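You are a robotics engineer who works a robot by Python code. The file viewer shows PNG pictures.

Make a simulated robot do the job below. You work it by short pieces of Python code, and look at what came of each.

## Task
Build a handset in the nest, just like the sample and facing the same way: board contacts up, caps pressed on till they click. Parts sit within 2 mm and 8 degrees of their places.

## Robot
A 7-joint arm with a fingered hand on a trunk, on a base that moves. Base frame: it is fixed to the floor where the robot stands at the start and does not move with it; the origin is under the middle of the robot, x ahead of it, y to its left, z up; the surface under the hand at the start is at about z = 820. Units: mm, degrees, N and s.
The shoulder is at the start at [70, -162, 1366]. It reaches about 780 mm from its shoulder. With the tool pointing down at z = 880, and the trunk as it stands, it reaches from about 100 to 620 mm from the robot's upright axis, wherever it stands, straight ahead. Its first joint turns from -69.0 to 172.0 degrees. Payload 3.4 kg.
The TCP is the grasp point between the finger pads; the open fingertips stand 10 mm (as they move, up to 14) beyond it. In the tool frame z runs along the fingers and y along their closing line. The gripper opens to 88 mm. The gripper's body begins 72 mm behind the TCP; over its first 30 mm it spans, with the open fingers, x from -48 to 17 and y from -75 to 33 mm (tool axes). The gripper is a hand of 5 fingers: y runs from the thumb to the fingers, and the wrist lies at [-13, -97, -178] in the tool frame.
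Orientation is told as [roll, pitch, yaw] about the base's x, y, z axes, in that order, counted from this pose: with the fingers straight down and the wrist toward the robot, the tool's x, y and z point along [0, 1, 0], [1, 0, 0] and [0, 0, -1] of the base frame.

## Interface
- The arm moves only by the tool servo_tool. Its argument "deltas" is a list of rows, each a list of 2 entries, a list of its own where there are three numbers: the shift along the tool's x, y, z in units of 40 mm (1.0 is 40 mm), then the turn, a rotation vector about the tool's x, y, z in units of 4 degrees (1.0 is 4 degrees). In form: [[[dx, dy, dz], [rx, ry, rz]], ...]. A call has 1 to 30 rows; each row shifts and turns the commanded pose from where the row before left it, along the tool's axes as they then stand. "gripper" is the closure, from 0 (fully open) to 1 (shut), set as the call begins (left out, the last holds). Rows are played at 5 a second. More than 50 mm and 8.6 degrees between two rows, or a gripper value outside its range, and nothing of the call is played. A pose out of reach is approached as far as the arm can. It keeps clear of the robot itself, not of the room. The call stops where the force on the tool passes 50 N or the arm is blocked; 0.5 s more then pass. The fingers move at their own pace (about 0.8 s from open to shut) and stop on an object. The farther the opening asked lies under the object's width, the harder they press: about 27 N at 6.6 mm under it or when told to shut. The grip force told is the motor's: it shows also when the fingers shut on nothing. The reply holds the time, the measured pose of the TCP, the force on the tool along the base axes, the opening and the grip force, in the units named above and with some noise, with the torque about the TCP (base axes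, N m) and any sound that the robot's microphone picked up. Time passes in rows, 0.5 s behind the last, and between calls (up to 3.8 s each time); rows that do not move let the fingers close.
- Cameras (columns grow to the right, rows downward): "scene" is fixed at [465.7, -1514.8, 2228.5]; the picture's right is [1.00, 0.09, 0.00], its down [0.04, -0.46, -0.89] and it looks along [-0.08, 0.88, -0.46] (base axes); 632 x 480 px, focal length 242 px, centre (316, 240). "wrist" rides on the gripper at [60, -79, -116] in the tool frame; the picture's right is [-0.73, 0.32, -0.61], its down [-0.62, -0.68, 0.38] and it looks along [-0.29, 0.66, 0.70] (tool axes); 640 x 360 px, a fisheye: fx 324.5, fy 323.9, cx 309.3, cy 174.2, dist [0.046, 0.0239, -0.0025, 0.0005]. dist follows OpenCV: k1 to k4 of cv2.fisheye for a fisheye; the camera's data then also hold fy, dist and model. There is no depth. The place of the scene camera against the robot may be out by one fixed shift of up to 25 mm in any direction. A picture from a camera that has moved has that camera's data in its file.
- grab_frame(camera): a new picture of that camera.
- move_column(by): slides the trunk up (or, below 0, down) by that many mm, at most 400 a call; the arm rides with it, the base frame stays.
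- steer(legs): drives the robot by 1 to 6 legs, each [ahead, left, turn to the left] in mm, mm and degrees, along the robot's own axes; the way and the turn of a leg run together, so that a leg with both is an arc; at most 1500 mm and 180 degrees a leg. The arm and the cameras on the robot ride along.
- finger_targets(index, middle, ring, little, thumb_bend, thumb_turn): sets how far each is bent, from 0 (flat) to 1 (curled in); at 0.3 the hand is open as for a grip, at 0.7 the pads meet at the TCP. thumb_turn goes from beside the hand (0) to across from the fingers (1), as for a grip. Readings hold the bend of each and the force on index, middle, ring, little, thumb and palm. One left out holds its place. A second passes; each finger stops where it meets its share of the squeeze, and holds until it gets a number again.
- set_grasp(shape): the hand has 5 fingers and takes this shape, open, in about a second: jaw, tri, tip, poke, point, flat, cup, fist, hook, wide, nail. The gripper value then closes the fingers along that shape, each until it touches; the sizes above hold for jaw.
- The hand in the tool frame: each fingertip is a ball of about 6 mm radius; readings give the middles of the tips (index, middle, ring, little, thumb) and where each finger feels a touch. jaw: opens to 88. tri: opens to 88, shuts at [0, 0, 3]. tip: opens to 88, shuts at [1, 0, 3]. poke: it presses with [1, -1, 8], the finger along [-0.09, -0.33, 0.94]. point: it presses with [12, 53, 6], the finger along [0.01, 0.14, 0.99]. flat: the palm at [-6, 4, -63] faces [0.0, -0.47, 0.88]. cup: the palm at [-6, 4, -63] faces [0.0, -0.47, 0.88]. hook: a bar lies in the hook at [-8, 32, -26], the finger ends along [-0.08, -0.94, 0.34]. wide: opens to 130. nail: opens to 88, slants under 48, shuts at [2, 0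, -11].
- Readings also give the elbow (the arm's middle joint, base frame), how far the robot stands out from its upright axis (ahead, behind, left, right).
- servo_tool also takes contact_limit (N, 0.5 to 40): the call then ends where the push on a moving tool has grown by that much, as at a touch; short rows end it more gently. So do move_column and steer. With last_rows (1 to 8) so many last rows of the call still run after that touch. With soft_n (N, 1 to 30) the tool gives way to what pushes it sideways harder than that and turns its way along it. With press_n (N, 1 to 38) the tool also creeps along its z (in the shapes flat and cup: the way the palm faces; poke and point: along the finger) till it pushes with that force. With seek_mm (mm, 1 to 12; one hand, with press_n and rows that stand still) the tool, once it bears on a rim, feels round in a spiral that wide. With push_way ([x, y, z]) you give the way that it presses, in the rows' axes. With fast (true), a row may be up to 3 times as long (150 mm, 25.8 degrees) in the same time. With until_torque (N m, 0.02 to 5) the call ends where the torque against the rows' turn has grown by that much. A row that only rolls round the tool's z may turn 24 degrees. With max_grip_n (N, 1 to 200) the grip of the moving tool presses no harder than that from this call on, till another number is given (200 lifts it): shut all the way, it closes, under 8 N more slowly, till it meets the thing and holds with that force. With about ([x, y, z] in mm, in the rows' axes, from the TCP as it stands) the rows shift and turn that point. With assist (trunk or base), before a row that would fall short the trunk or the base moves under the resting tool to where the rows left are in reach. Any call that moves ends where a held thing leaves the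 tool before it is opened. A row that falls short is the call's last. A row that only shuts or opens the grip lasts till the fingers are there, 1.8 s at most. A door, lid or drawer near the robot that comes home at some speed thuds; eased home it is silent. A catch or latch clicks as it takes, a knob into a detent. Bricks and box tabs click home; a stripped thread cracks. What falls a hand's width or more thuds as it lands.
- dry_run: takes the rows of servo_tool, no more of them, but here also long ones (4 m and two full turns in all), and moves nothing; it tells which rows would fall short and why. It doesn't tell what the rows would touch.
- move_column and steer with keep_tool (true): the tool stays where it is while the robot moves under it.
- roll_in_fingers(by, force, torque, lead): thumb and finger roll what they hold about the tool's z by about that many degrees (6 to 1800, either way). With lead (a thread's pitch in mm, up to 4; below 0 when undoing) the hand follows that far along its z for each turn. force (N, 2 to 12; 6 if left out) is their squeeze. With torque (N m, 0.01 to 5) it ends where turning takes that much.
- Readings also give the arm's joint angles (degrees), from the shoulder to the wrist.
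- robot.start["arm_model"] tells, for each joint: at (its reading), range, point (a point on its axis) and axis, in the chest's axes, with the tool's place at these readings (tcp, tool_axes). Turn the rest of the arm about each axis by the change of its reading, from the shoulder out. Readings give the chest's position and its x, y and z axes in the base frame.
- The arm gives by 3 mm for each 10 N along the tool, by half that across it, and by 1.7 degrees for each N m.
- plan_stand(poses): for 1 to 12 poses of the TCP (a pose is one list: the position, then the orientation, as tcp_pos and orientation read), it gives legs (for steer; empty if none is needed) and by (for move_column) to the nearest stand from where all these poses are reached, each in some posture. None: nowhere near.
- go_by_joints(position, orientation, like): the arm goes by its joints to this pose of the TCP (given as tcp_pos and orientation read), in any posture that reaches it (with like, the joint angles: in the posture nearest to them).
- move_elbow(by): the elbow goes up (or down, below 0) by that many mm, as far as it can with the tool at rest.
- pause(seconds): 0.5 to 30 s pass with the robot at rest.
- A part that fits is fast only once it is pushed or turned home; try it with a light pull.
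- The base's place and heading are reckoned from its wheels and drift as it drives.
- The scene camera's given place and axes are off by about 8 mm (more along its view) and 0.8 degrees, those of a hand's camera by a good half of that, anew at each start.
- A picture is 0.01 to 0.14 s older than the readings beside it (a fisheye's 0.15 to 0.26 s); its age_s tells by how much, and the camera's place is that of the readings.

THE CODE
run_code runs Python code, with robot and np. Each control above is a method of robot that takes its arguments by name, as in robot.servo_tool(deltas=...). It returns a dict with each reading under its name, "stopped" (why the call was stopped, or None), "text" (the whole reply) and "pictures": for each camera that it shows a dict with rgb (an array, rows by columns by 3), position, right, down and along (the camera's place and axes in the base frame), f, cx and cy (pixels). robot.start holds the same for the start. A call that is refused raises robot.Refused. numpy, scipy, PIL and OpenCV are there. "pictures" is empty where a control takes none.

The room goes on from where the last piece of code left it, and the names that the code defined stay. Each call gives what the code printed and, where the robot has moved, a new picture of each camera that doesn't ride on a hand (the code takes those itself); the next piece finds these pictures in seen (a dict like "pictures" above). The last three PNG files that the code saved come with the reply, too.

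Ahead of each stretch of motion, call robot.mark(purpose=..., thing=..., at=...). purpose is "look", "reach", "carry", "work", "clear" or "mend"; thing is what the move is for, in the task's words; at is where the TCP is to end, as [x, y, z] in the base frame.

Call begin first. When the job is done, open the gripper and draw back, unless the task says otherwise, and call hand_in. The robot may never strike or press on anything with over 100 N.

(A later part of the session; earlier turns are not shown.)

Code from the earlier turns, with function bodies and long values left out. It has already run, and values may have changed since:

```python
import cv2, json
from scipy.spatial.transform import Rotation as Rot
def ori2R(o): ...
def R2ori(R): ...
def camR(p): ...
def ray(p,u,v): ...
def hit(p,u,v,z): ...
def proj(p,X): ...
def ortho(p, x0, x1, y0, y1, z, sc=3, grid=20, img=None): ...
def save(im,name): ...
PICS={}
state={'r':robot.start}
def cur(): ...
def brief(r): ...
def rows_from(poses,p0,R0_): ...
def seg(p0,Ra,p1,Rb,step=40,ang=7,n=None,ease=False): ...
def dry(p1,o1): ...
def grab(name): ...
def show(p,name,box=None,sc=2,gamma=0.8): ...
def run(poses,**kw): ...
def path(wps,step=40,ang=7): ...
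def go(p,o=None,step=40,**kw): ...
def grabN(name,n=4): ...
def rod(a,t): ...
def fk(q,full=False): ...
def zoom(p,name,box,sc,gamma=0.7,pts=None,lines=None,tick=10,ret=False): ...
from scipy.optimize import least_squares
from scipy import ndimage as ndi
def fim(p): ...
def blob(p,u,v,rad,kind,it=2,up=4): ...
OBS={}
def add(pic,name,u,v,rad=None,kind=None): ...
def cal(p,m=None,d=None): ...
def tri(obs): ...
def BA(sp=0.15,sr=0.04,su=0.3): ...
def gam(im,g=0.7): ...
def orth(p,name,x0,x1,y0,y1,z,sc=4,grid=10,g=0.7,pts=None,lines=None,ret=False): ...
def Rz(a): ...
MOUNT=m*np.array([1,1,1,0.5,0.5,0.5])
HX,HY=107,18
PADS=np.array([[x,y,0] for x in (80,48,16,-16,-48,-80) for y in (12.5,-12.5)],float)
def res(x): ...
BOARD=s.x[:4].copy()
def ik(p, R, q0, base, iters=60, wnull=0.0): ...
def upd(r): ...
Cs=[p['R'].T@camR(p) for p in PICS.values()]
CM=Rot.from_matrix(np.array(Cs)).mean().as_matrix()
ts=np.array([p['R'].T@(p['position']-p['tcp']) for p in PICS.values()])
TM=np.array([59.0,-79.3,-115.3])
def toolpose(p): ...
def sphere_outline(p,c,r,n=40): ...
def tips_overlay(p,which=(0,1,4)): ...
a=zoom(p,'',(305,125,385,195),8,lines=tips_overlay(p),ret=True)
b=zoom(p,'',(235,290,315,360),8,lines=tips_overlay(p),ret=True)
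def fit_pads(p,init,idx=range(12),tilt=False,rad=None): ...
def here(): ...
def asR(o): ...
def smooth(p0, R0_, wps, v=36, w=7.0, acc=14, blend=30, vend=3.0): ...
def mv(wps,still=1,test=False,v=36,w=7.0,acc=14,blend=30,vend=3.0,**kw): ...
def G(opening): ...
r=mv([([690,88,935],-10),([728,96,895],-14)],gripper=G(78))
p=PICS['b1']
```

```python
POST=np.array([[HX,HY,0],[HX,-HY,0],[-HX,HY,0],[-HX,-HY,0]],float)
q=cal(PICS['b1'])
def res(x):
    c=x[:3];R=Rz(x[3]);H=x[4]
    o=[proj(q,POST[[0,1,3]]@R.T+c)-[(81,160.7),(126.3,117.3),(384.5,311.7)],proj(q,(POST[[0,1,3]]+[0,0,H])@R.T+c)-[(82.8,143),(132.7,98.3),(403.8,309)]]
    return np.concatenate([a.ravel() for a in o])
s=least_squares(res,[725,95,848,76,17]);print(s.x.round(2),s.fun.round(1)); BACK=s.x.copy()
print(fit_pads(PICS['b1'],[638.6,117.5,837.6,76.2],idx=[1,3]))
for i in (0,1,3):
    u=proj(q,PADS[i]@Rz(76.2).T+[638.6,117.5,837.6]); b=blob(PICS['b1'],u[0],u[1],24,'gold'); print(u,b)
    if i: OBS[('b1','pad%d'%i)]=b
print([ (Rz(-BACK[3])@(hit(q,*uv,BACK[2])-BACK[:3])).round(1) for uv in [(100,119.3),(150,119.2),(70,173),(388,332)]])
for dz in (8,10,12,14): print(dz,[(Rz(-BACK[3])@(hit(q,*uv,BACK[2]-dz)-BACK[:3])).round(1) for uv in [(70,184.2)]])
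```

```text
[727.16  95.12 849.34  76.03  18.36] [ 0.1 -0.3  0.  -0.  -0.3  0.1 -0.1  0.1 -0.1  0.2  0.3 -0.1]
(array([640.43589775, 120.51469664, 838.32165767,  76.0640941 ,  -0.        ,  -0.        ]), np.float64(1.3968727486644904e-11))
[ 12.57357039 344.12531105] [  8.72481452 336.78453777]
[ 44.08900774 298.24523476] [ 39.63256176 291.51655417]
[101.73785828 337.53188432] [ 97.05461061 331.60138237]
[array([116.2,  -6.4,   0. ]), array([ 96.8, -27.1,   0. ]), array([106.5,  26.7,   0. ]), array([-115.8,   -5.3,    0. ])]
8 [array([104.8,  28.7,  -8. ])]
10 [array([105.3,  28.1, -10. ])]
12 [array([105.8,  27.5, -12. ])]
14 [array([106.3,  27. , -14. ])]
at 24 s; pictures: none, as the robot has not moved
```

```python
STAND={'w0':0,'a1':0,'a2':0,'a3b':0,'a4':1,'b1':1}
q4=cal(PICS['a4'])
for i in range(12):
    u=proj(q4,PADS[i]@Rz(76.2).T+[638.6,117.5,837.6]); add('a4','pad%d'%i,u[0],u[1],10,'gold')
add('a4','cap1',163.5,191.3,12,'darkg')
for n,(u,v) in dict(cap2=(39,213),cap3=(16,133)).items():
    add('a4',n,u,v,13,'darkg'); add('a3b',n,u-1,v+1,13,'darkg')
add('b1','bh1',8.5,251,12,'darkg')
OBS[('b1','gh0')]=np.array([442.2,303.6])
OBS[('a2','gh0')]=blob(PICS['a2'],1144/3.5,285/3.5,3,'darkg')
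for i,(b_,t_) in enumerate(zip([(268.2,64.8),(287.3,65),(336.3,208.7),(353.7,200.5)],[(275.3,57),(294.3,57.7),(345.7,204),(363,196)])):
    OBS[('a3b','pb%d'%i)]=np.array(b_,float)
for i,b_ in zip((0,1,3),[(81,160.7),(126.3,117.3),(384.5,311.7)]): OBS[('b1','pb%d'%i)]=np.array(b_,float)
OBS[('a2','pb2')]=np.array((262.2,39.9));OBS[('a2','pb3')]=np.array((278.6,36.4))
a=zoom(PICS['a4'],'',(190,50,300,100),10,ret=True);b=zoom(PICS['a4'],'',(265,185,375,255),10,ret=True)
save(np.vstack([a,b]),'a.png')
def BA(sp=0.6,sr=0.06,su=0.3,verbose=True,extra=None):
    names=sorted({b for a,b in OBS}); names=[n for n in names if sum(1 for a,b in OBS if b==n)>1]
    pics=sorted({a for a,b in OBS}); ns=max(STAND.values())+1
    X0=np.array([tri([(cal(PICS[a]),q) for (a,b),q in OBS.items() if b==n]) for n in names])
    idx={a:([names.index(b) for (aa,b) in OBS if aa==a and b in names],np.array([q for (aa,b),q in OBS.items() if aa==a and b in names])) for a in pics}
    n1=6+6*len(pics);n2=n1+3*ns
    def res(x):
        m=x[:6];D=x[6:n1].reshape(-1,6);S=x[n1:n2].reshape(-1,3);X=x[n2:].reshape(-1,3)
        sw=np.ones((ns,1));sw[-1]=1000
        out=[m[:3]/0.4,m[3:]/3.5,(D[:,:3]/sr).ravel(),(D[:,3:]/sp).ravel(),(S*sw/[3,3,0.4]).ravel()]
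        for i,a in enumerate(pics):
            s_=S[STAND[a]]
            Xw=X[idx[a][0]]@Rz(s_[2]).T+[s_[0],s_[1],0]
            out.append(((proj(cal(PICS[a],m,D[i]),Xw)-idx[a][1])/su).ravel())
        if extra: out.append(extra(m,dict(zip(names,X))))
        return np.concatenate(out)
    s=least_squares(res,np.r_[MOUNT,np.zeros(n2-6),X0.ravel()],loss='soft_l1',x_scale='jac')
    cov=np.linalg.inv(s.jac.T@s.jac+1e-6*np.eye(len(s.x)))
    print('mount',s.x[:6].round(2),'sd',np.sqrt(np.diag(cov))[:6].round(2),'cost',s.cost,len(s.fun)-len(s.x),'tool shift',(CM@s.x[3:6]).round(2),'sd',np.sqrt(np.diag(CM@cov[3:6,3:6]@CM.T)).round(2))
    if verbose:
        print(dict(zip(pics,s.x[6:n1].reshape(-1,6).round(2).tolist()))); print(s.x[n1:n2].reshape(-1,3).round(2))
    return s.x[:6],dict(zip(names,s.x[n2:].reshape(-1,3)))
m,PT=BA()
for n in ['pad0','pad1','pad3','pad10','pad11','pb0','pb1','pb2','pb3','gh0','gh2','boltL','boltR','cap1']:
    if n in PT: print(n,PT[n].round(1))
```

```text
mount [ 0.08  0.28  0.13  1.25 -2.7   2.93] sd [0.17 0.19 0.1  3.13 2.36 3.8 ] cost 27.941231043767214 92 tool shift [-0.07  4.17  0.25] sd [2.29 1.87 4.59]
{'a1': [-0.01, 0.04, -0.01, 1.19, 0.12, -0.18], 'a2': [-0.01, 0.0, -0.02, -0.33, -1.08, -0.09], 'a3b': [-0.01, -0.01, 0.0, -0.05, 0.42, -0.21], 'a4': [0.02, -0.01, -0.03, 0.06, 0.03, 0.52], 'b1': [-0.01, -0.0, 0.04, -0.04, -0.06, -0.07], 'w0': [0.02, -0.02, 0.03, -0.23, 0.1, 0.14]}
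[[ 0.42 -0.85 -0.05]
 [-0.    0.    0.  ]]
pad0 [629.2 188.  862.4]
pad1 [675.2 193.4 837.7]
pad3 [667.6 162.3 837.8]
pad10 [612.6  43.1 837.4]
pad11 [637.3  37.2 837.1]
pb0 [736.5 200.8 854.2]
pb1 [768.4 192.  857.5]
pb2 [685.8  -3.3 851.6]
pb3 [721.7 -12.4 852. ]
gh0 [ 748.8 -113.   840.6]
gh2 [ 732.4 -326.2  841.2]
boltL [481.2 -15.3 833.3]
boltR [ 475.1 -122.9  832.2]
cap1 [524.1 122.  829.5]
at 24 s; pictures: a.png
```

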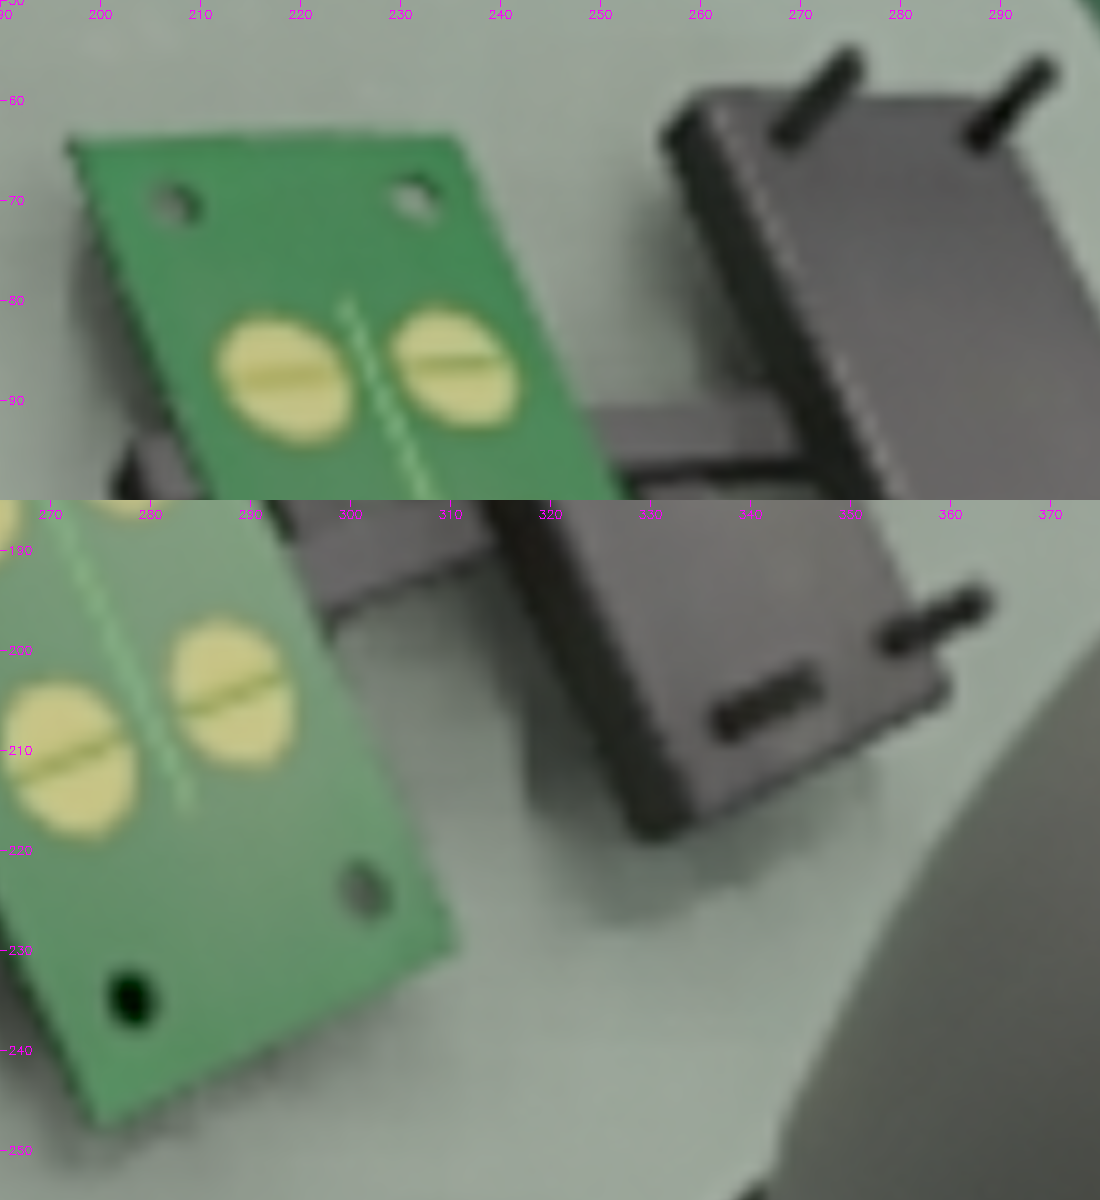

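```python
def padblob(p,u,v,rad,up=3):
    im=fim(p)
    for k in range(2):
        g=np.arange(-rad*up,rad*up+1)/up
        U,V=np.meshgrid(u+g,v+g)
        o=cv2.remap(im,U.astype(np.float32),V.astype(np.float32),cv2.INTER_CUBIC)
        s=o[...,0]-0.5*o[...,2]-0.3*o[...,1]
        rr=np.hypot(U-u,V-v)
        hi=np.percentile(s[rr<rad*0.4],70);lo=np.percentile(s[(rr>0.8*rad)&(rr<=rad)],40)
        m=(s>(hi+lo)/2)&(rr<=rad); lab,n=ndi.label(m)
        keep=[i for i in range(1,n+1) if ((lab==i)&(rr<rad*0.45)).sum()>up*up*2]
        m=np.isin(lab,keep)
        hull=cv2.convexHull(np.argwhere(m)[:,::-1].astype(np.int32)); mm=np.zeros(m.shape,np.uint8); cv2.fillConvexPoly(mm,hull,1); m=mm>0
        u,v=U[m].mean(),V[m].mean()
    return np.array([u,v])
OBS[('b1','pad1')]=padblob(PICS['b1'],47.5,297.5,24);OBS[('b1','pad3')]=padblob(PICS['b1'],104.5,336.5,23)
print(OBS[('b1','pad1')],OBS[('b1','pad3')],OBS[('b1','bh1')])
OBS[('a4','bh1')]=np.array([231.7,69.7]);OBS[('a4','bh2')]=blob(PICS['a4'],278.2,234.7,5,'darkg');OBS[('a4','bh3')]=np.array([301.3,223.8])
for i,b_ in enumerate([(268.7,63.6),(287.7,63.9),(337.3,207.4),(354.3,199.1)]): OBS[('a4','pb%d'%i)]=np.array(b_)
m,PT=BA()
for n in ['pad1','pad3','pad10','pad11','bh1','bh3','pb0','pb1','pb2','pb3','gh0','gh2','boltL','boltR','cap1']:
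    if n in PT: print(n,PT[n].round(1))
```

```text
[ 46.61858995 296.75809639] [104.08741524 336.0627169 ] [  8.32652498 250.92751435]
mount [-0.27  0.05  0.18  1.26 -0.65  1.54] sd [0.16 0.17 0.1  2.98 2.02 3.15] cost 16.071498538613334 105 tool shift [-0.95  1.86  0.06] sd [2.16 1.81 3.87]
{'a1': [-0.01, 0.04, -0.01, 0.97, -0.07, -0.14], 'a2': [-0.01, -0.01, -0.02, -0.19, -1.32, 0.01], 'a3b': [0.0, 0.0, 0.01, -0.04, 0.56, -0.54], 'a4': [0.01, -0.01, -0.02, 0.06, -0.06, 0.36], 'b1': [-0.01, 0.0, 0.01, -0.06, 0.09, 0.11], 'w0': [0.02, -0.01, 0.03, -0.33, 0.2, 0.11]}
[[-0.01  0.56 -0.18]
 [ 0.   -0.    0.  ]]
pad1 [670.9 190.1 836.7]
pad3 [663.1 158.9 837.1]
pad10 [608.4  40.6 836.6]
pad11 [633.   34.7 836.2]
bh1 [683.  215.2 836.2]
bh3 [632.3   7.3 835.9]
pb0 [735.5 201.9 848.7]
pb1 [770.4 193.1 849.1]
pb2 [682.2  -5.7 849.9]
pb3 [718.4 -14.6 849.6]
gh0 [ 744.9 -115.2  838.3]
gh2 [ 728.1 -327.8  838.9]
boltL [477.5 -17.6 833.3]
boltR [ 471.3 -124.8  832. ]
cap1 [520.2 119.5 829.2]
at 24 s; pictures: none, as the robot has not moved
```

```python
MOUNT=m.copy()
q=cal(PICS['b1'])
def res(x):
    c=x[:3];R=Rz(x[3]);H=x[4]
    o=[proj(q,POST[[0,1,3]]@R.T+c)-[(81,160.7),(126.3,117.3),(384.5,311.7)],proj(q,(POST[[0,1,3]]+[0,0,H])@R.T+c)-[(82.8,143),(132.7,98.3),(403.8,309)]]
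    return np.concatenate([a.ravel() for a in o])
s=least_squares(res,[725,95,848,76,17]);print(s.x.round(2)); BACK=s.x.copy()
tg=[BACK[0],BACK[1],BACK[2]+0.5]
robot.mark(purpose='reach',thing='back plate',at=list(map(float,tg)))
r=mv([(tg,BACK[3]-90)],v=15,gripper=G(72),contact_limit=6)
print(r['fingertips'])
if not r['stopped']:
    r=upd(robot.servo_tool(deltas=[[[0,0,0],[0,0,0]]]*2,gripper=1.0,max_grip_n=16)); print(r['text'])
p=grabN('b2'); show(p,'a.png')
```

```text
[726.99  93.53 849.09  75.9   18.43]
t 26.4 stop None tcp [726.9, 93.2, 850.7] ori [0.0, 0.0, -14.1] F [-0.3, 0.0, 0.1] T [-0.01, 0.0, 0.06] open 73.8 gf 0.1
  cam-tcp [726.44  92.6  850.66] [ -0.08  -0.06 -14.07] q [70.1, 51.7, -89.1, 62.1, 46.3, -63.0, 85.7]
[[7.4, 41.7, 4.2], [-7.1, 42.5, 3.7], [-21.9, -6.3, -46.3], [-30.5, -6.8, -52.1], [-0.3, -43.0, 2.9]]
t 28.2 stop None tcp [726.4, 91.1, 852.7] ori [0.0, -0.1, -14.1] F [0.8, -0.2, 4.6] T [0.05, 0.01, 0.02] open 46.1 gf 6.6
time: 28.2
tcp_pos: [726.4, 91.1, 852.7]
orientation: [0.0, -0.1, -14.1]
force: [0.8, -0.2, 4.6]
mean force: [0.15, -0.09, 0.97]
ft_torque: [0.05, 0.01, 0.02]
opening: 46.1
gripper_force: 6.6
shape: tri
bend: [0.49, 0.5, 0.97, 0.98, 0.47, 1.0]
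finger forces: [0.8, 1.7, 0.0, 0.0, 2.5, 0.1]
fingertips: [[6.5, 27.2, 3.3], [-6.8, 27.8, 2.9], [-20.8, -5.9, -49.5], [-30.9, -7.4, -53.8], [0.1, -29.4, 3.3]]
touch: [[6.7, 25.9, 8.0], [-4.9, 26.1, 9.8], -, -, [-0.5, -29.7, 7.9]]
joint angles: [70.2, 51.8, -89.0, 62.1, 46.4, -63.1, 85.5]
elbow: [464.7, -84.2, 1115.8]
joints allow a turn about the tool's z of: [40.0, -50.0]
trunk travel left (down, up): [-674.0, 266.0]
robot x, y, heading: [1.7, 1.5, 44.9]
stands out: [618.0, 261.0, 261.0, 502.0]
chest position: [2.1, -1.1, 1188.3]
chest axes: [[0.7094, 0.7048, -0.0004], [-0.7048, 0.7094, 0.0019], [0.0016, -0.0011, 1.0]]
at 28 s; pictures: scene, a.png
```

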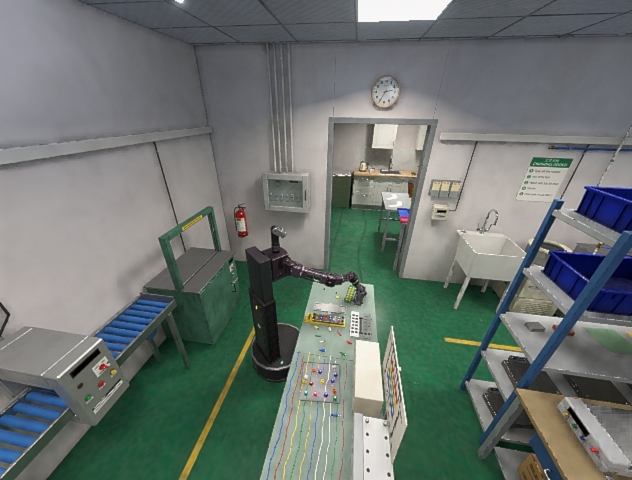

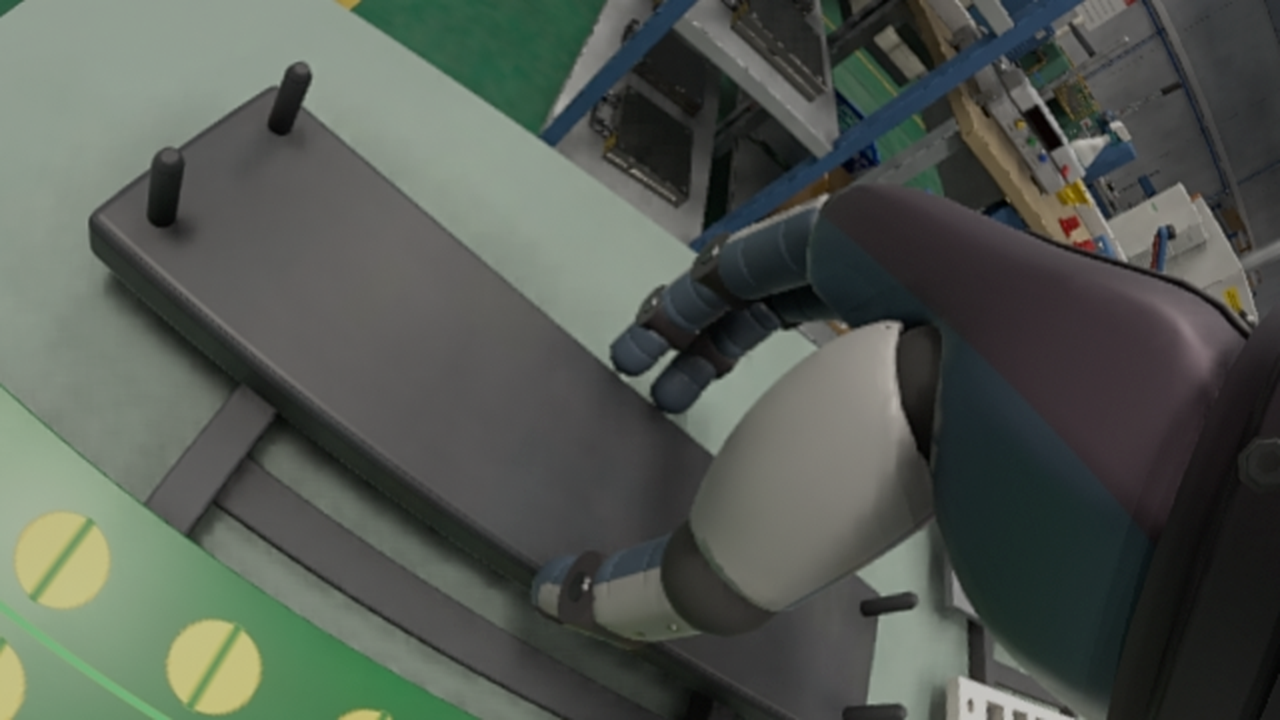

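```python
robot.mark(purpose='mend',thing='back plate',at=[725.5,93.5,843.0])
# commanded pose is the one of the last free move (cam-tcp 726.44,92.6,850.66)
d=ori2R([0,0,-14.1]).T@(np.array([725.6,93.4,843.0])-[726.44,92.6,850.66])
rows=[[[0,0,0],[0,0,0]]]*2+[[list(d/40*f),[0,0,0]] for f in (0.4,0.4,0.2)]+[[[0,0,0],[0,0,0]]]
r=upd(robot.servo_tool(deltas=rows,gripper=G(68),contact_limit=8)); print(r['fingertips'],r.get('touch'),here()[0])
p=grabN('b3'); show(p,'a.png')
```

```text
t 30.4 stop stopped in row 6: the force on the tool changed by as much as was asked; the commanded pose now lies on the row's line, as far along as the tool got tcp [725.8, 93.2, 850.7] ori [0.4, 0.8, -13.9] F [-1.0, -0.3, 4.1] T [-0.01, 0.19, 0.01] open 68.9 gf 0.1
[[6.4, 40.4, 4.7], [-6.5, 40.2, 2.8], [-22.1, -5.9, -47.1], [-30.2, -6.6, -52.3], [-0.1, -42.9, 1.9]] [None, None, None, None, [-0.1, -43.7, 7.2]] [725.79785161  94.31493415 849.59349722]
at 30 s; pictures: scene, a.png
```

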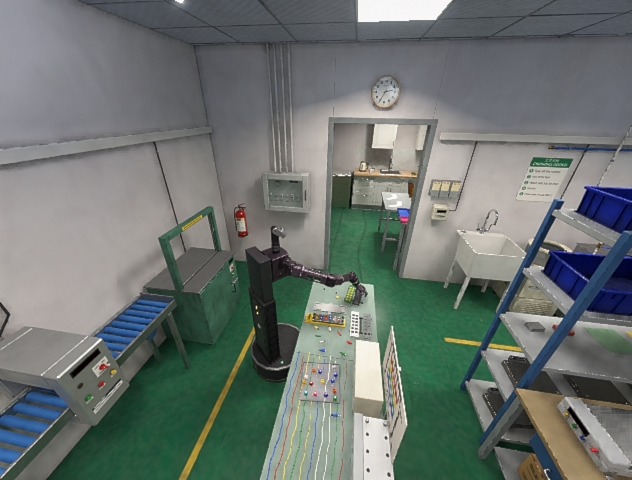

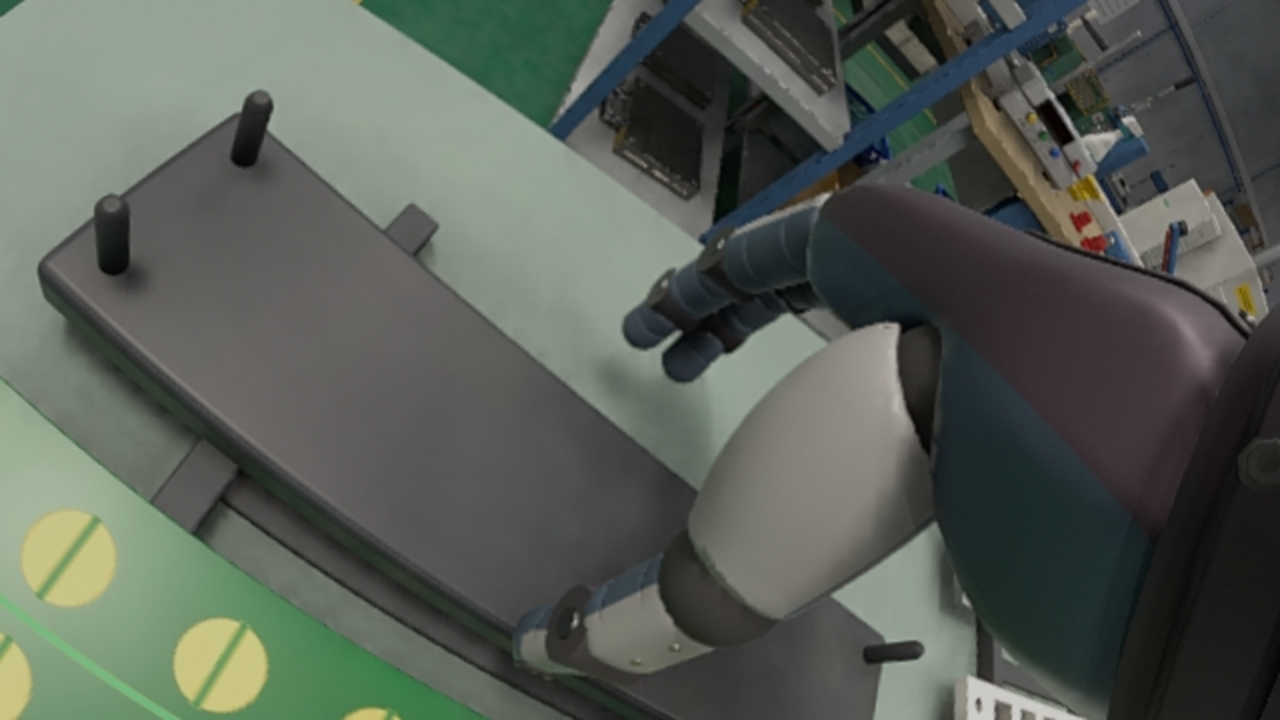

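```python
p=PICS['b3']
a=zoom(p,'',(35,35,150,145),8,gamma=0.55,ret=True);b=zoom(p,'',(405,290,475,360),8,gamma=0.55,ret=True)
save(np.hstack([a,np.vstack([b,np.zeros((a.shape[0]-b.shape[0],b.shape[1],3),np.uint8)])]),'a.png')
print(state['r']['text'])
```

```text
time: 30.4
tcp_pos: [725.8, 93.2, 850.7]
orientation: [0.4, 0.8, -13.9]
force: [-1.0, -0.3, 4.1]
ft_torque: [-0.01, 0.19, 0.01]
opening: 68.9
gripper_force: 0.1
shape: tri
bend: [0.39, 0.39, 0.95, 0.96, 0.39, 0.99]
finger forces: [0.0, 0.0, 0.0, 0.0, 3.6, 0.0]
fingertips: [[6.4, 40.4, 4.7], [-6.5, 40.2, 2.8], [-22.1, -5.9, -47.1], [-30.2, -6.6, -52.3], [-0.1, -42.9, 1.9]]
touch: [-, -, -, -, [-0.1, -43.7, 7.2]]
joint angles: [69.9, 51.5, -88.4, 61.3, 47.3, -62.7, 84.5]
elbow: [464.4, -81.8, 1116.2]
joints allow a turn about the tool's z of: [40.0, -50.0]
trunk travel left (down, up): [-674.0, 266.0]
robot x, y, heading: [1.7, 1.5, 44.9]
stands out: [620.0, 261.0, 261.0, 506.0]
chest position: [1.9, -1.2, 1188.2]
chest axes: [[0.7093, 0.7049, -0.0001], [-0.7049, 0.7093, 0.0018], [0.0014, -0.0012, 1.0]]
stopped in row 6: the force on the tool changed by as much as was asked; the commanded pose now lies on the row's line, as far along as the tool got
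at 30 s; pictures: a.png
```

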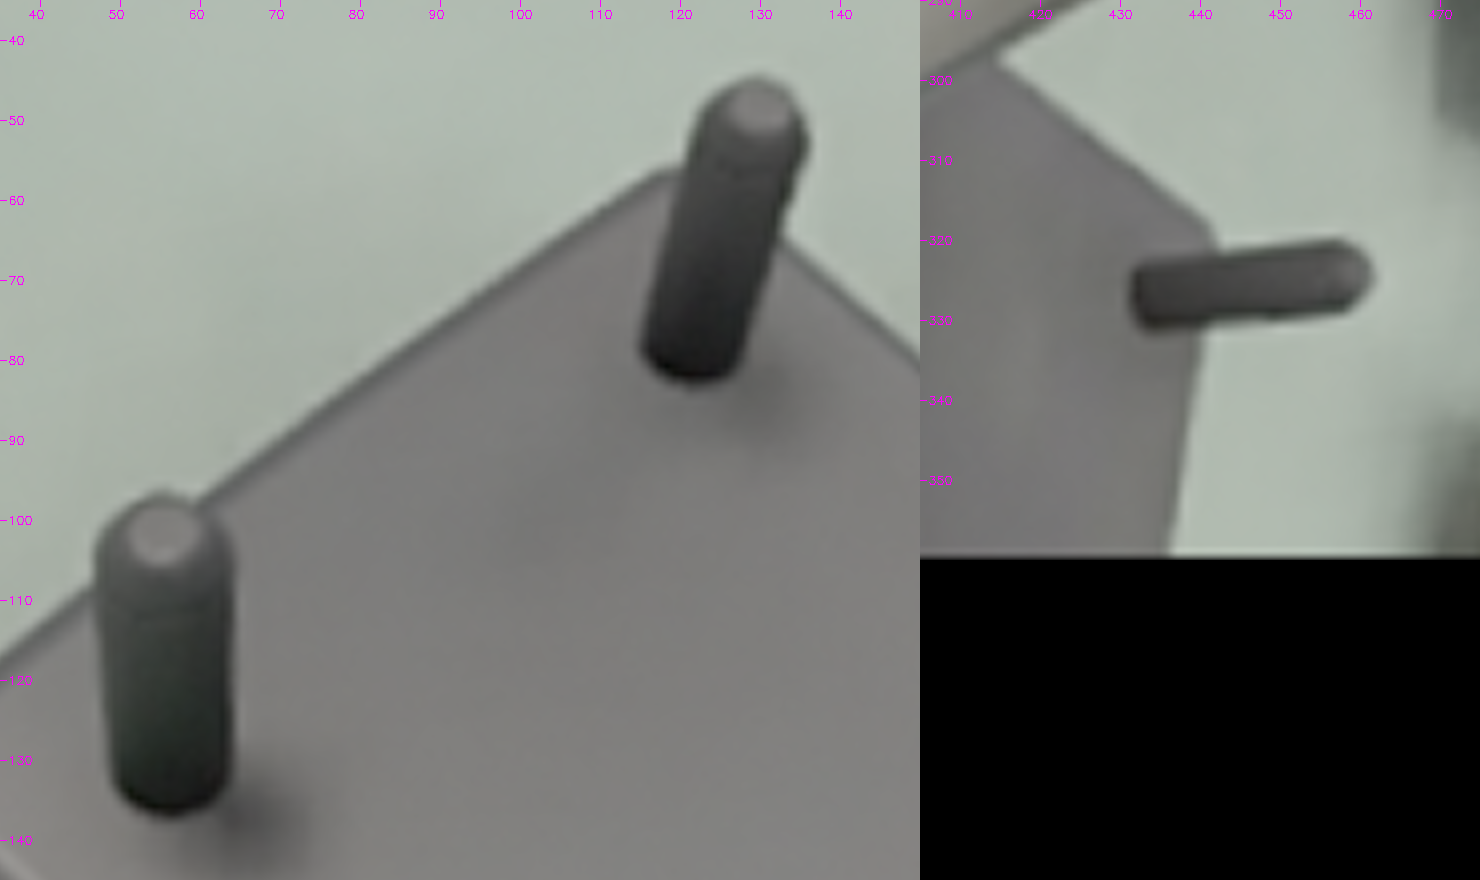

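```python
def fitposts(p,bases,tops,ids,init,H=18.4,tilt=False):
    q=cal(p)
    def pose(x): return Rz(x[3])@Rot.from_rotvec([x[4],x[5],0],degrees=True).as_matrix()
    def res(x):
        c=x[:3];R=pose(x)
        o=[proj(q,POST[ids]@R.T+c)-bases,proj(q,(POST[ids]+[0,0,H])@R.T+c)-tops,x[4:]*(0.05 if tilt else 10)]
        return np.concatenate([np.ravel(a) for a in o])
    s=least_squares(res,np.r_[init[:4],0,0]);return s.x,s.fun
x3,f=fitposts(PICS['b3'],[(56.3,131),(121.7,78.2),(433.3,327)],[(55.6,101.8),(129.9,48.2),(459.7,324.2)],[0,1,3],BACK);print(x3.round(2),f.round(1))
t,R=toolpose(PICS['b3']); print('plate in tool',(R.T@(x3[:3]-t)).round(2)); tw=t+R@np.array([-0.1,-43.7,7.2]); print('touch',tw.round(2),(Rz(-x3[3])@(tw-x3[:3])).round(2))
x2,f=fitposts(PICS['b2'],[(80.5,107),(140,62.5),(432,303.3)],[(84.5,78),(149.5,34.3),(456.5,299.3)],[0,1,3],BACK);print(x2.round(2),f.round(1))
t,R=toolpose(PICS['b2'])
for tt in [[6.7,25.9,8.0],[-4.9,26.1,9.8],[-0.5,-29.7,7.9]]:
    print((Rz(-x2[3])@(t+R@np.array(tt)-x2[:3])).round(2))
for nm in ('b2','b3'):
  for mz in (0,3,6):
    p=PICS[nm];t,R=toolpose(p)
    L=[sphere_outline(cal(p),t+R@(np.array(p['r']['fingertips'][i])-[0,0,mz]),6) for i in (0,1,4)]
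    if mz==0: LL=L
    else: LL+=L
  a=zoom(p,'',(290,135,370,215),8,lines=LL,ret=True,gamma=0.55);b=zoom(p,'',(240,270,320,350),8,lines=LL,ret=True,gamma=0.55)
  save(np.hstack([a,b]),nm+'.png')
```

```text
[709.35  96.76 849.86  75.12   0.    -0.01] [ 0.1 -0.7 -0.2 -0.2  0.3  0.  -0.2  0.3  0.1  0.7  0.  -0.1  0.  -0.1]
plate in tool [ -1.61 -16.55  -0.04]
touch [683.29 104.86 843.01] [ 1.14 27.27 -6.85]
[724.67  94.5  850.05  75.52  -0.     0.01] [ 0.1  0.1 -0.5 -0.1 -0.3  0.2 -0.2  0.   0.6 -0.   0.2 -0.2 -0.   0.1]
[  6.95 -27.22  -5.84]
[ -4.64 -27.5   -7.66]
[-0.65 28.33 -5.79]
at 30 s; pictures: b2.png, b3.png
```

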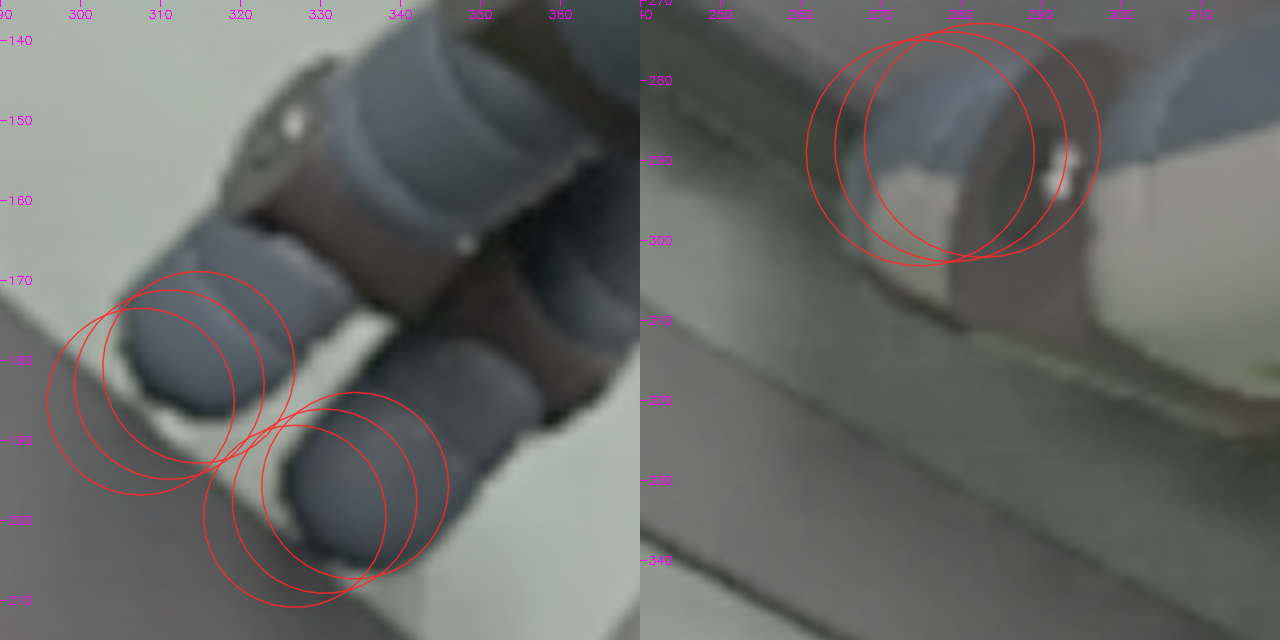

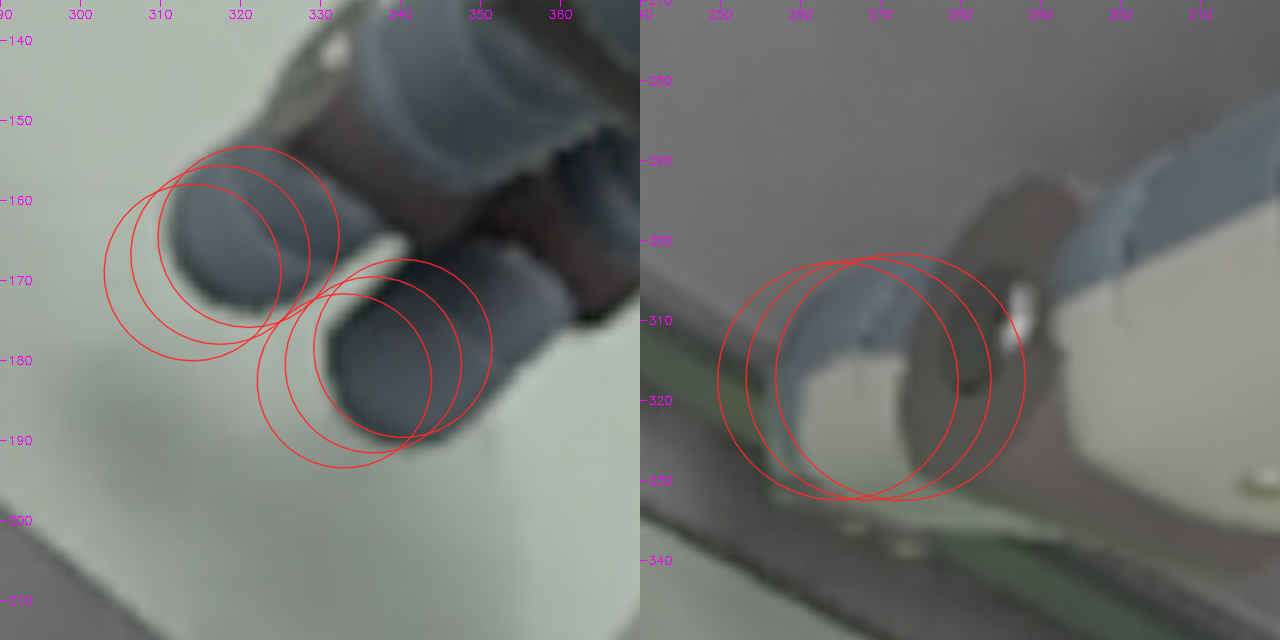

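```python
sh=CM@MOUNT[3:]; print(sh)
sh[2]=6.3; MOUNT[3:]=CM.T@sh
x3,f=fitposts(PICS['b3'],[(56.3,131),(121.7,78.2),(433.3,327)],[(55.6,101.8),(129.9,48.2),(459.7,324.2)],[0,1,3],BACK);print(x3.round(2))
yaw=x3[3]-90
c=x3[:3]+Rz(yaw)@[0.7,0,0]
t,R=here()
robot.mark(purpose='mend',thing='back plate',at=[float(c[0]),float(c[1]),841.0])
r=mv([([t[0]-1,t[1],857.5],yaw),([c[0],c[1],857.5],yaw),([c[0],c[1],841.0],yaw)],v=10,acc=6,blend=3,vend=2,contact_limit=8)
print(r['fingertips'],r.get('touch'))
p=grabN('b4'); show(p,'a.png')
```

```text
[-0.95296354  1.86446616  0.05789798]
[709.28  96.81 843.62  75.12   0.    -0.01]
t 32.4 stop None tcp [710.4, 95.9, 839.8] ori [-0.1, -0.4, -14.6] F [0.5, 0.2, 1.0] T [0.02, 0.03, 0.01] open 66.5 gf 0.0
  cam-tcp [711.11  96.59 839.84] [ -0.09  -0.39 -14.65] q [68.3, 52.3, -88.6, 66.4, 43.6, -65.1, 90.3]
[[6.4, 40.4, 4.7], [-6.5, 40.2, 2.8], [-22.1, -5.9, -47.1], [-30.2, -6.6, -52.3], [1.2, -41.0, 1.6]] [None, None, None, None, [4.0, -46.3, 9.3]]
at 32 s; pictures: scene, a.png
```

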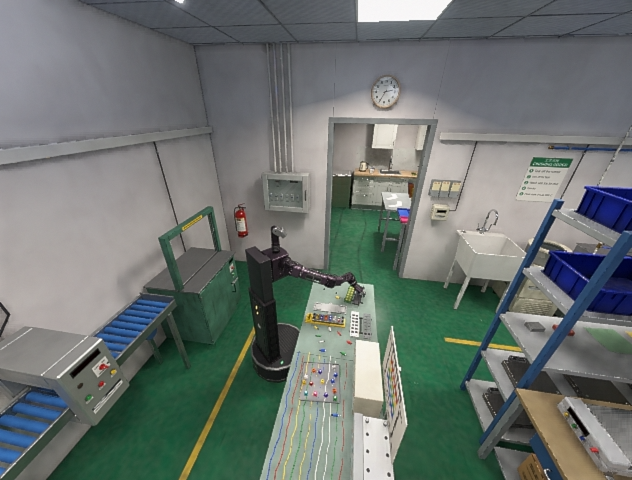

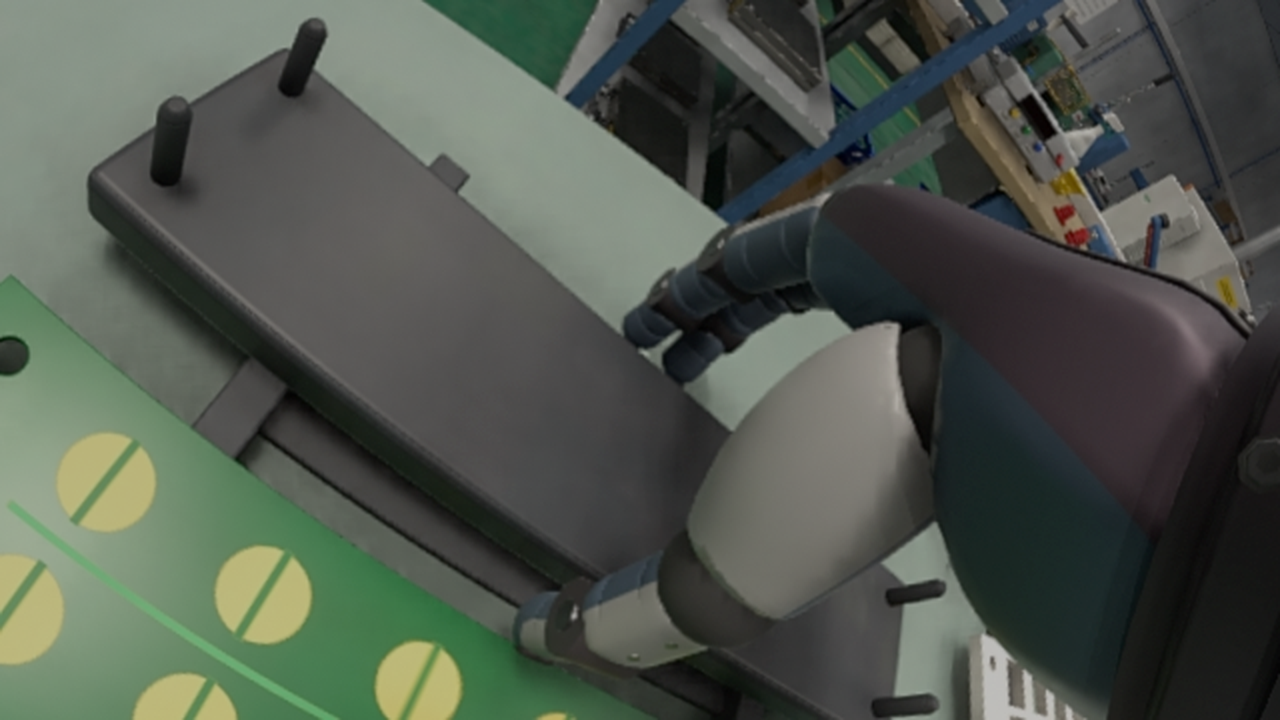

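```python
Z=[[0,0,0],[0,0,0]]
r=upd(robot.servo_tool(deltas=[[[0,0,-1.8/40],[0,0,0]]])); print(r.get('touch'),r['finger forces'])
r=upd(robot.servo_tool(deltas=[Z]*4,gripper=1.0,max_grip_n=16)); print(r['fingertips'],r.get('touch'),r['finger forces'])
p=grabN('b5'); show(p,'a.png')
```

```text
t 32.9 stop None tcp [711.3, 95.0, 841.5] ori [-0.1, -0.4, -14.6] F [-0.5, -0.7, 0.5] T [0.0, -0.01, -0.02] open 71.2 gf 0.0
None [0.0, 0.0, 0.1, 0.0, 0.0, 0.0]
t 34.9 stop None tcp [711.4, 95.0, 841.3] ori [-0.1, -0.5, -14.6] F [-0.5, -0.5, 0.1] T [-0.03, -0.03, 0.01] open 50.2 gf 15.8
[[7.0, 32.8, 3.2], [-6.4, 31.5, 3.0], [-19.7, -6.0, -52.0], [-29.7, -6.7, -56.1], [-0.8, -33.0, 2.5]] [[7.4, 28.2, 3.4], [-7.9, 28.1, 2.9], None, None, [-0.5, -30.5, 2.5]] [7.4, 8.0, 0.0, 0.0, 15.4, 0.0]
at 35 s; pictures: scene, a.png
```

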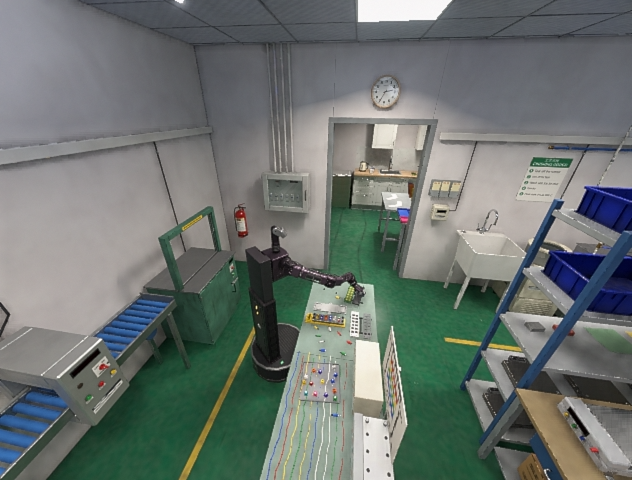

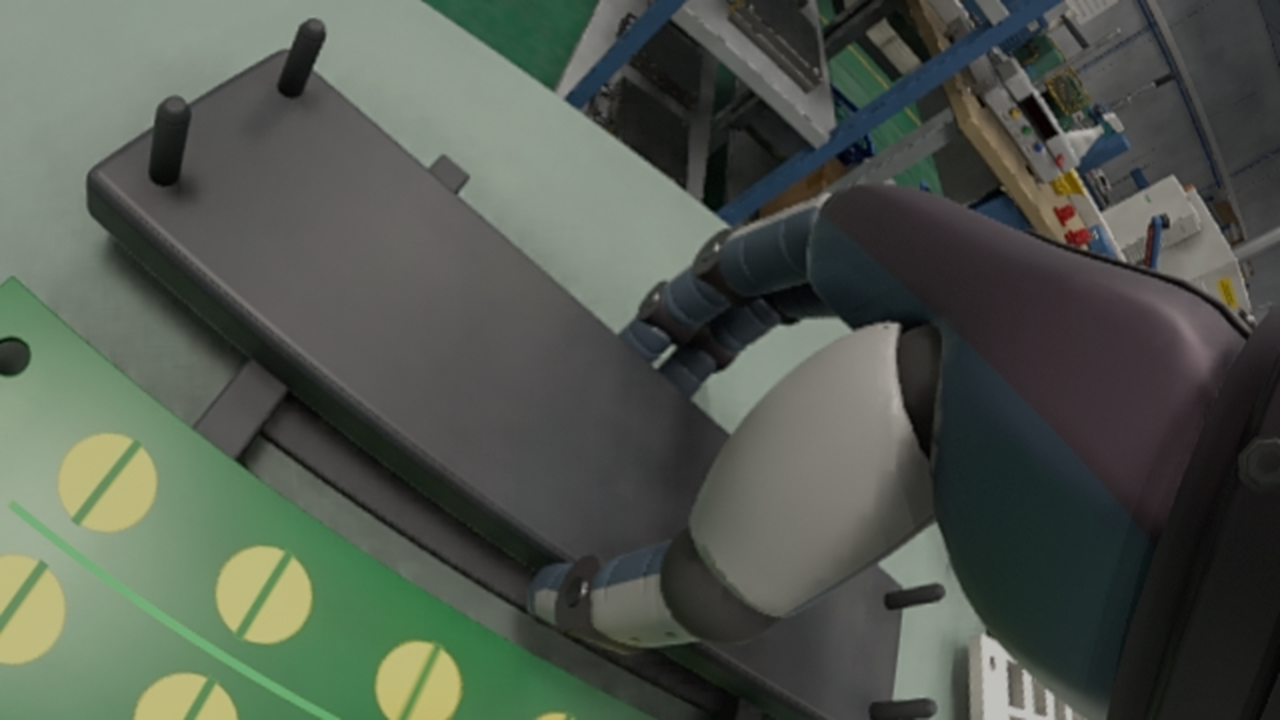

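```python
t,R=here()
robot.mark(purpose='carry',thing='back plate',at=[474,-70,872])
r=mv([([t[0],t[1],890],-14.6),([500,-55,897],82),([474.4,-70,872],86.9)],v=36,w=6.5,blend=25)
print(r['fingertips'],r.get('touch'),r['finger forces'])
p=grabN('c1'); show(p,'a.png')
```

```text
t 40.0 stop None tcp [474.9, -68.3, 871.0] ori [-0.2, 0.2, 86.5] F [0.0, -0.3, -1.6] T [0.02, 0.02, -0.04] open 50.0 gf 15.7
  cam-tcp [471.94 -68.68 871.38] [-0.28  0.08 86.37] q [68.4, 106.6, -104.6, 115.1, 118.8, -28.5, -61.3]
[[7.0, 32.8, 3.2], [-7.0, 31.0, 2.8], [-20.5, -4.1, -55.6], [-31.0, -6.5, -59.3], [-0.8, -33.0, 2.5]] [[8.1, 28.1, 2.5], [-7.0, 27.8, 3.1], None, None, [0.1, -29.6, 1.8]] [7.3, 7.8, 0.1, 0.0, 15.4, 0.1]
at 40 s; pictures: scene, a.png
```

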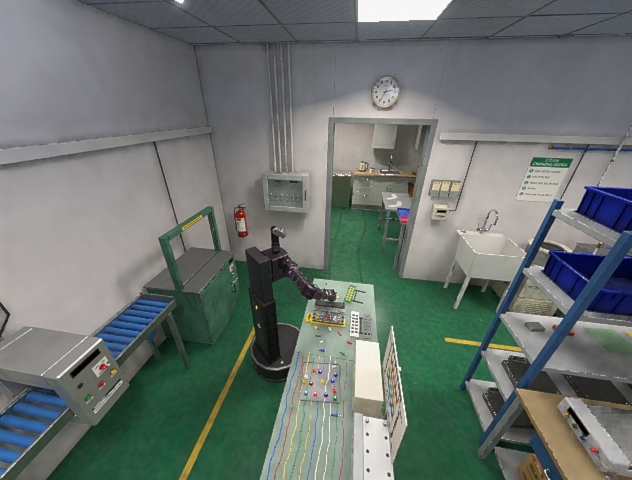

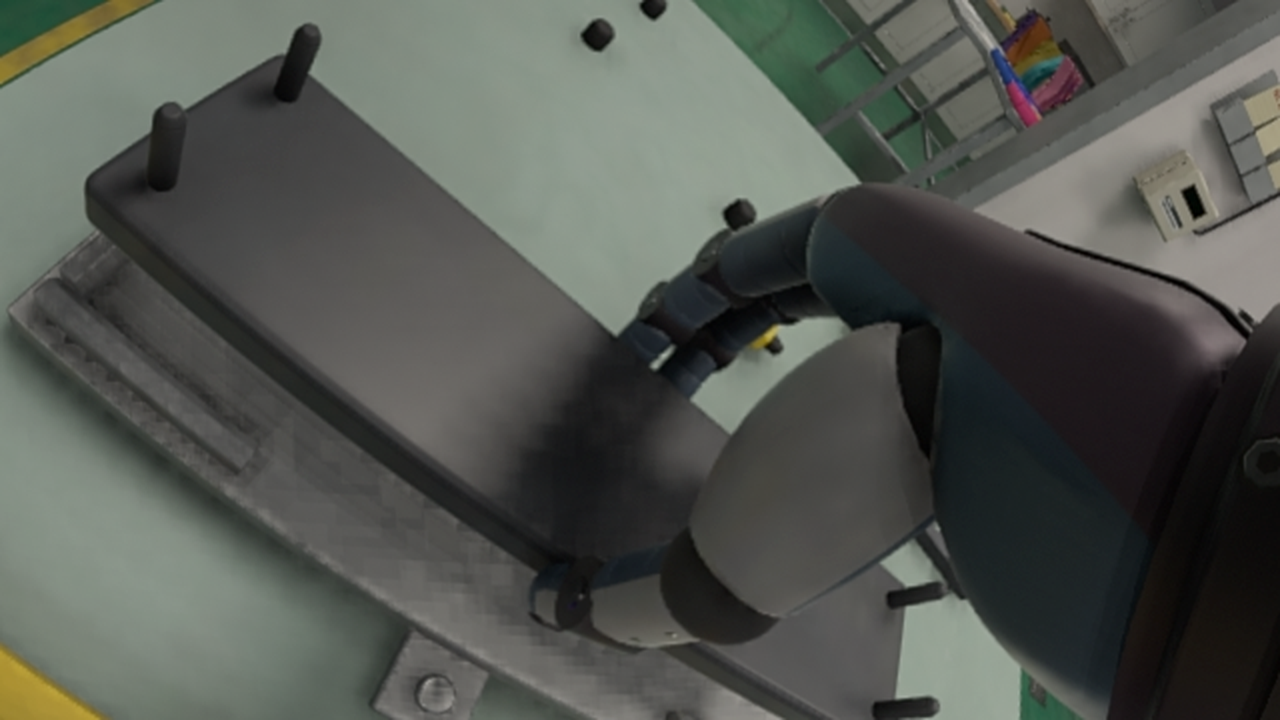

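```python
p=PICS['c1']
a=zoom(p,'',(0,0,180,250),4.5,gamma=0.55,ret=True)
save(a,'a.png')
a=zoom(p,'',(170,295,270,360),7,gamma=0.55,ret=True);b=zoom(p,'',(400,280,500,360),7,gamma=0.55,ret=True)
c=zoom(p,'',(280,0,380,30),7,gamma=0.55,ret=True)
save(np.vstack([a,b,c]),'b.png')
a=orth(cal(PICS['a1']),'',330,630,-150,10,825.5,3.6,20,ret=True);b=orth(cal(PICS['a2']),'',330,630,-150,10,825.5,3.6,20,ret=True);c=orth(cal(p),'',330,630,-150,-60,825.5,3.6,20,ret=True,g=0.55)
save(np.hstack([a,b,c]),'c.png')
```

```text
at 40 s; pictures: a.png, b.png, c.png
```

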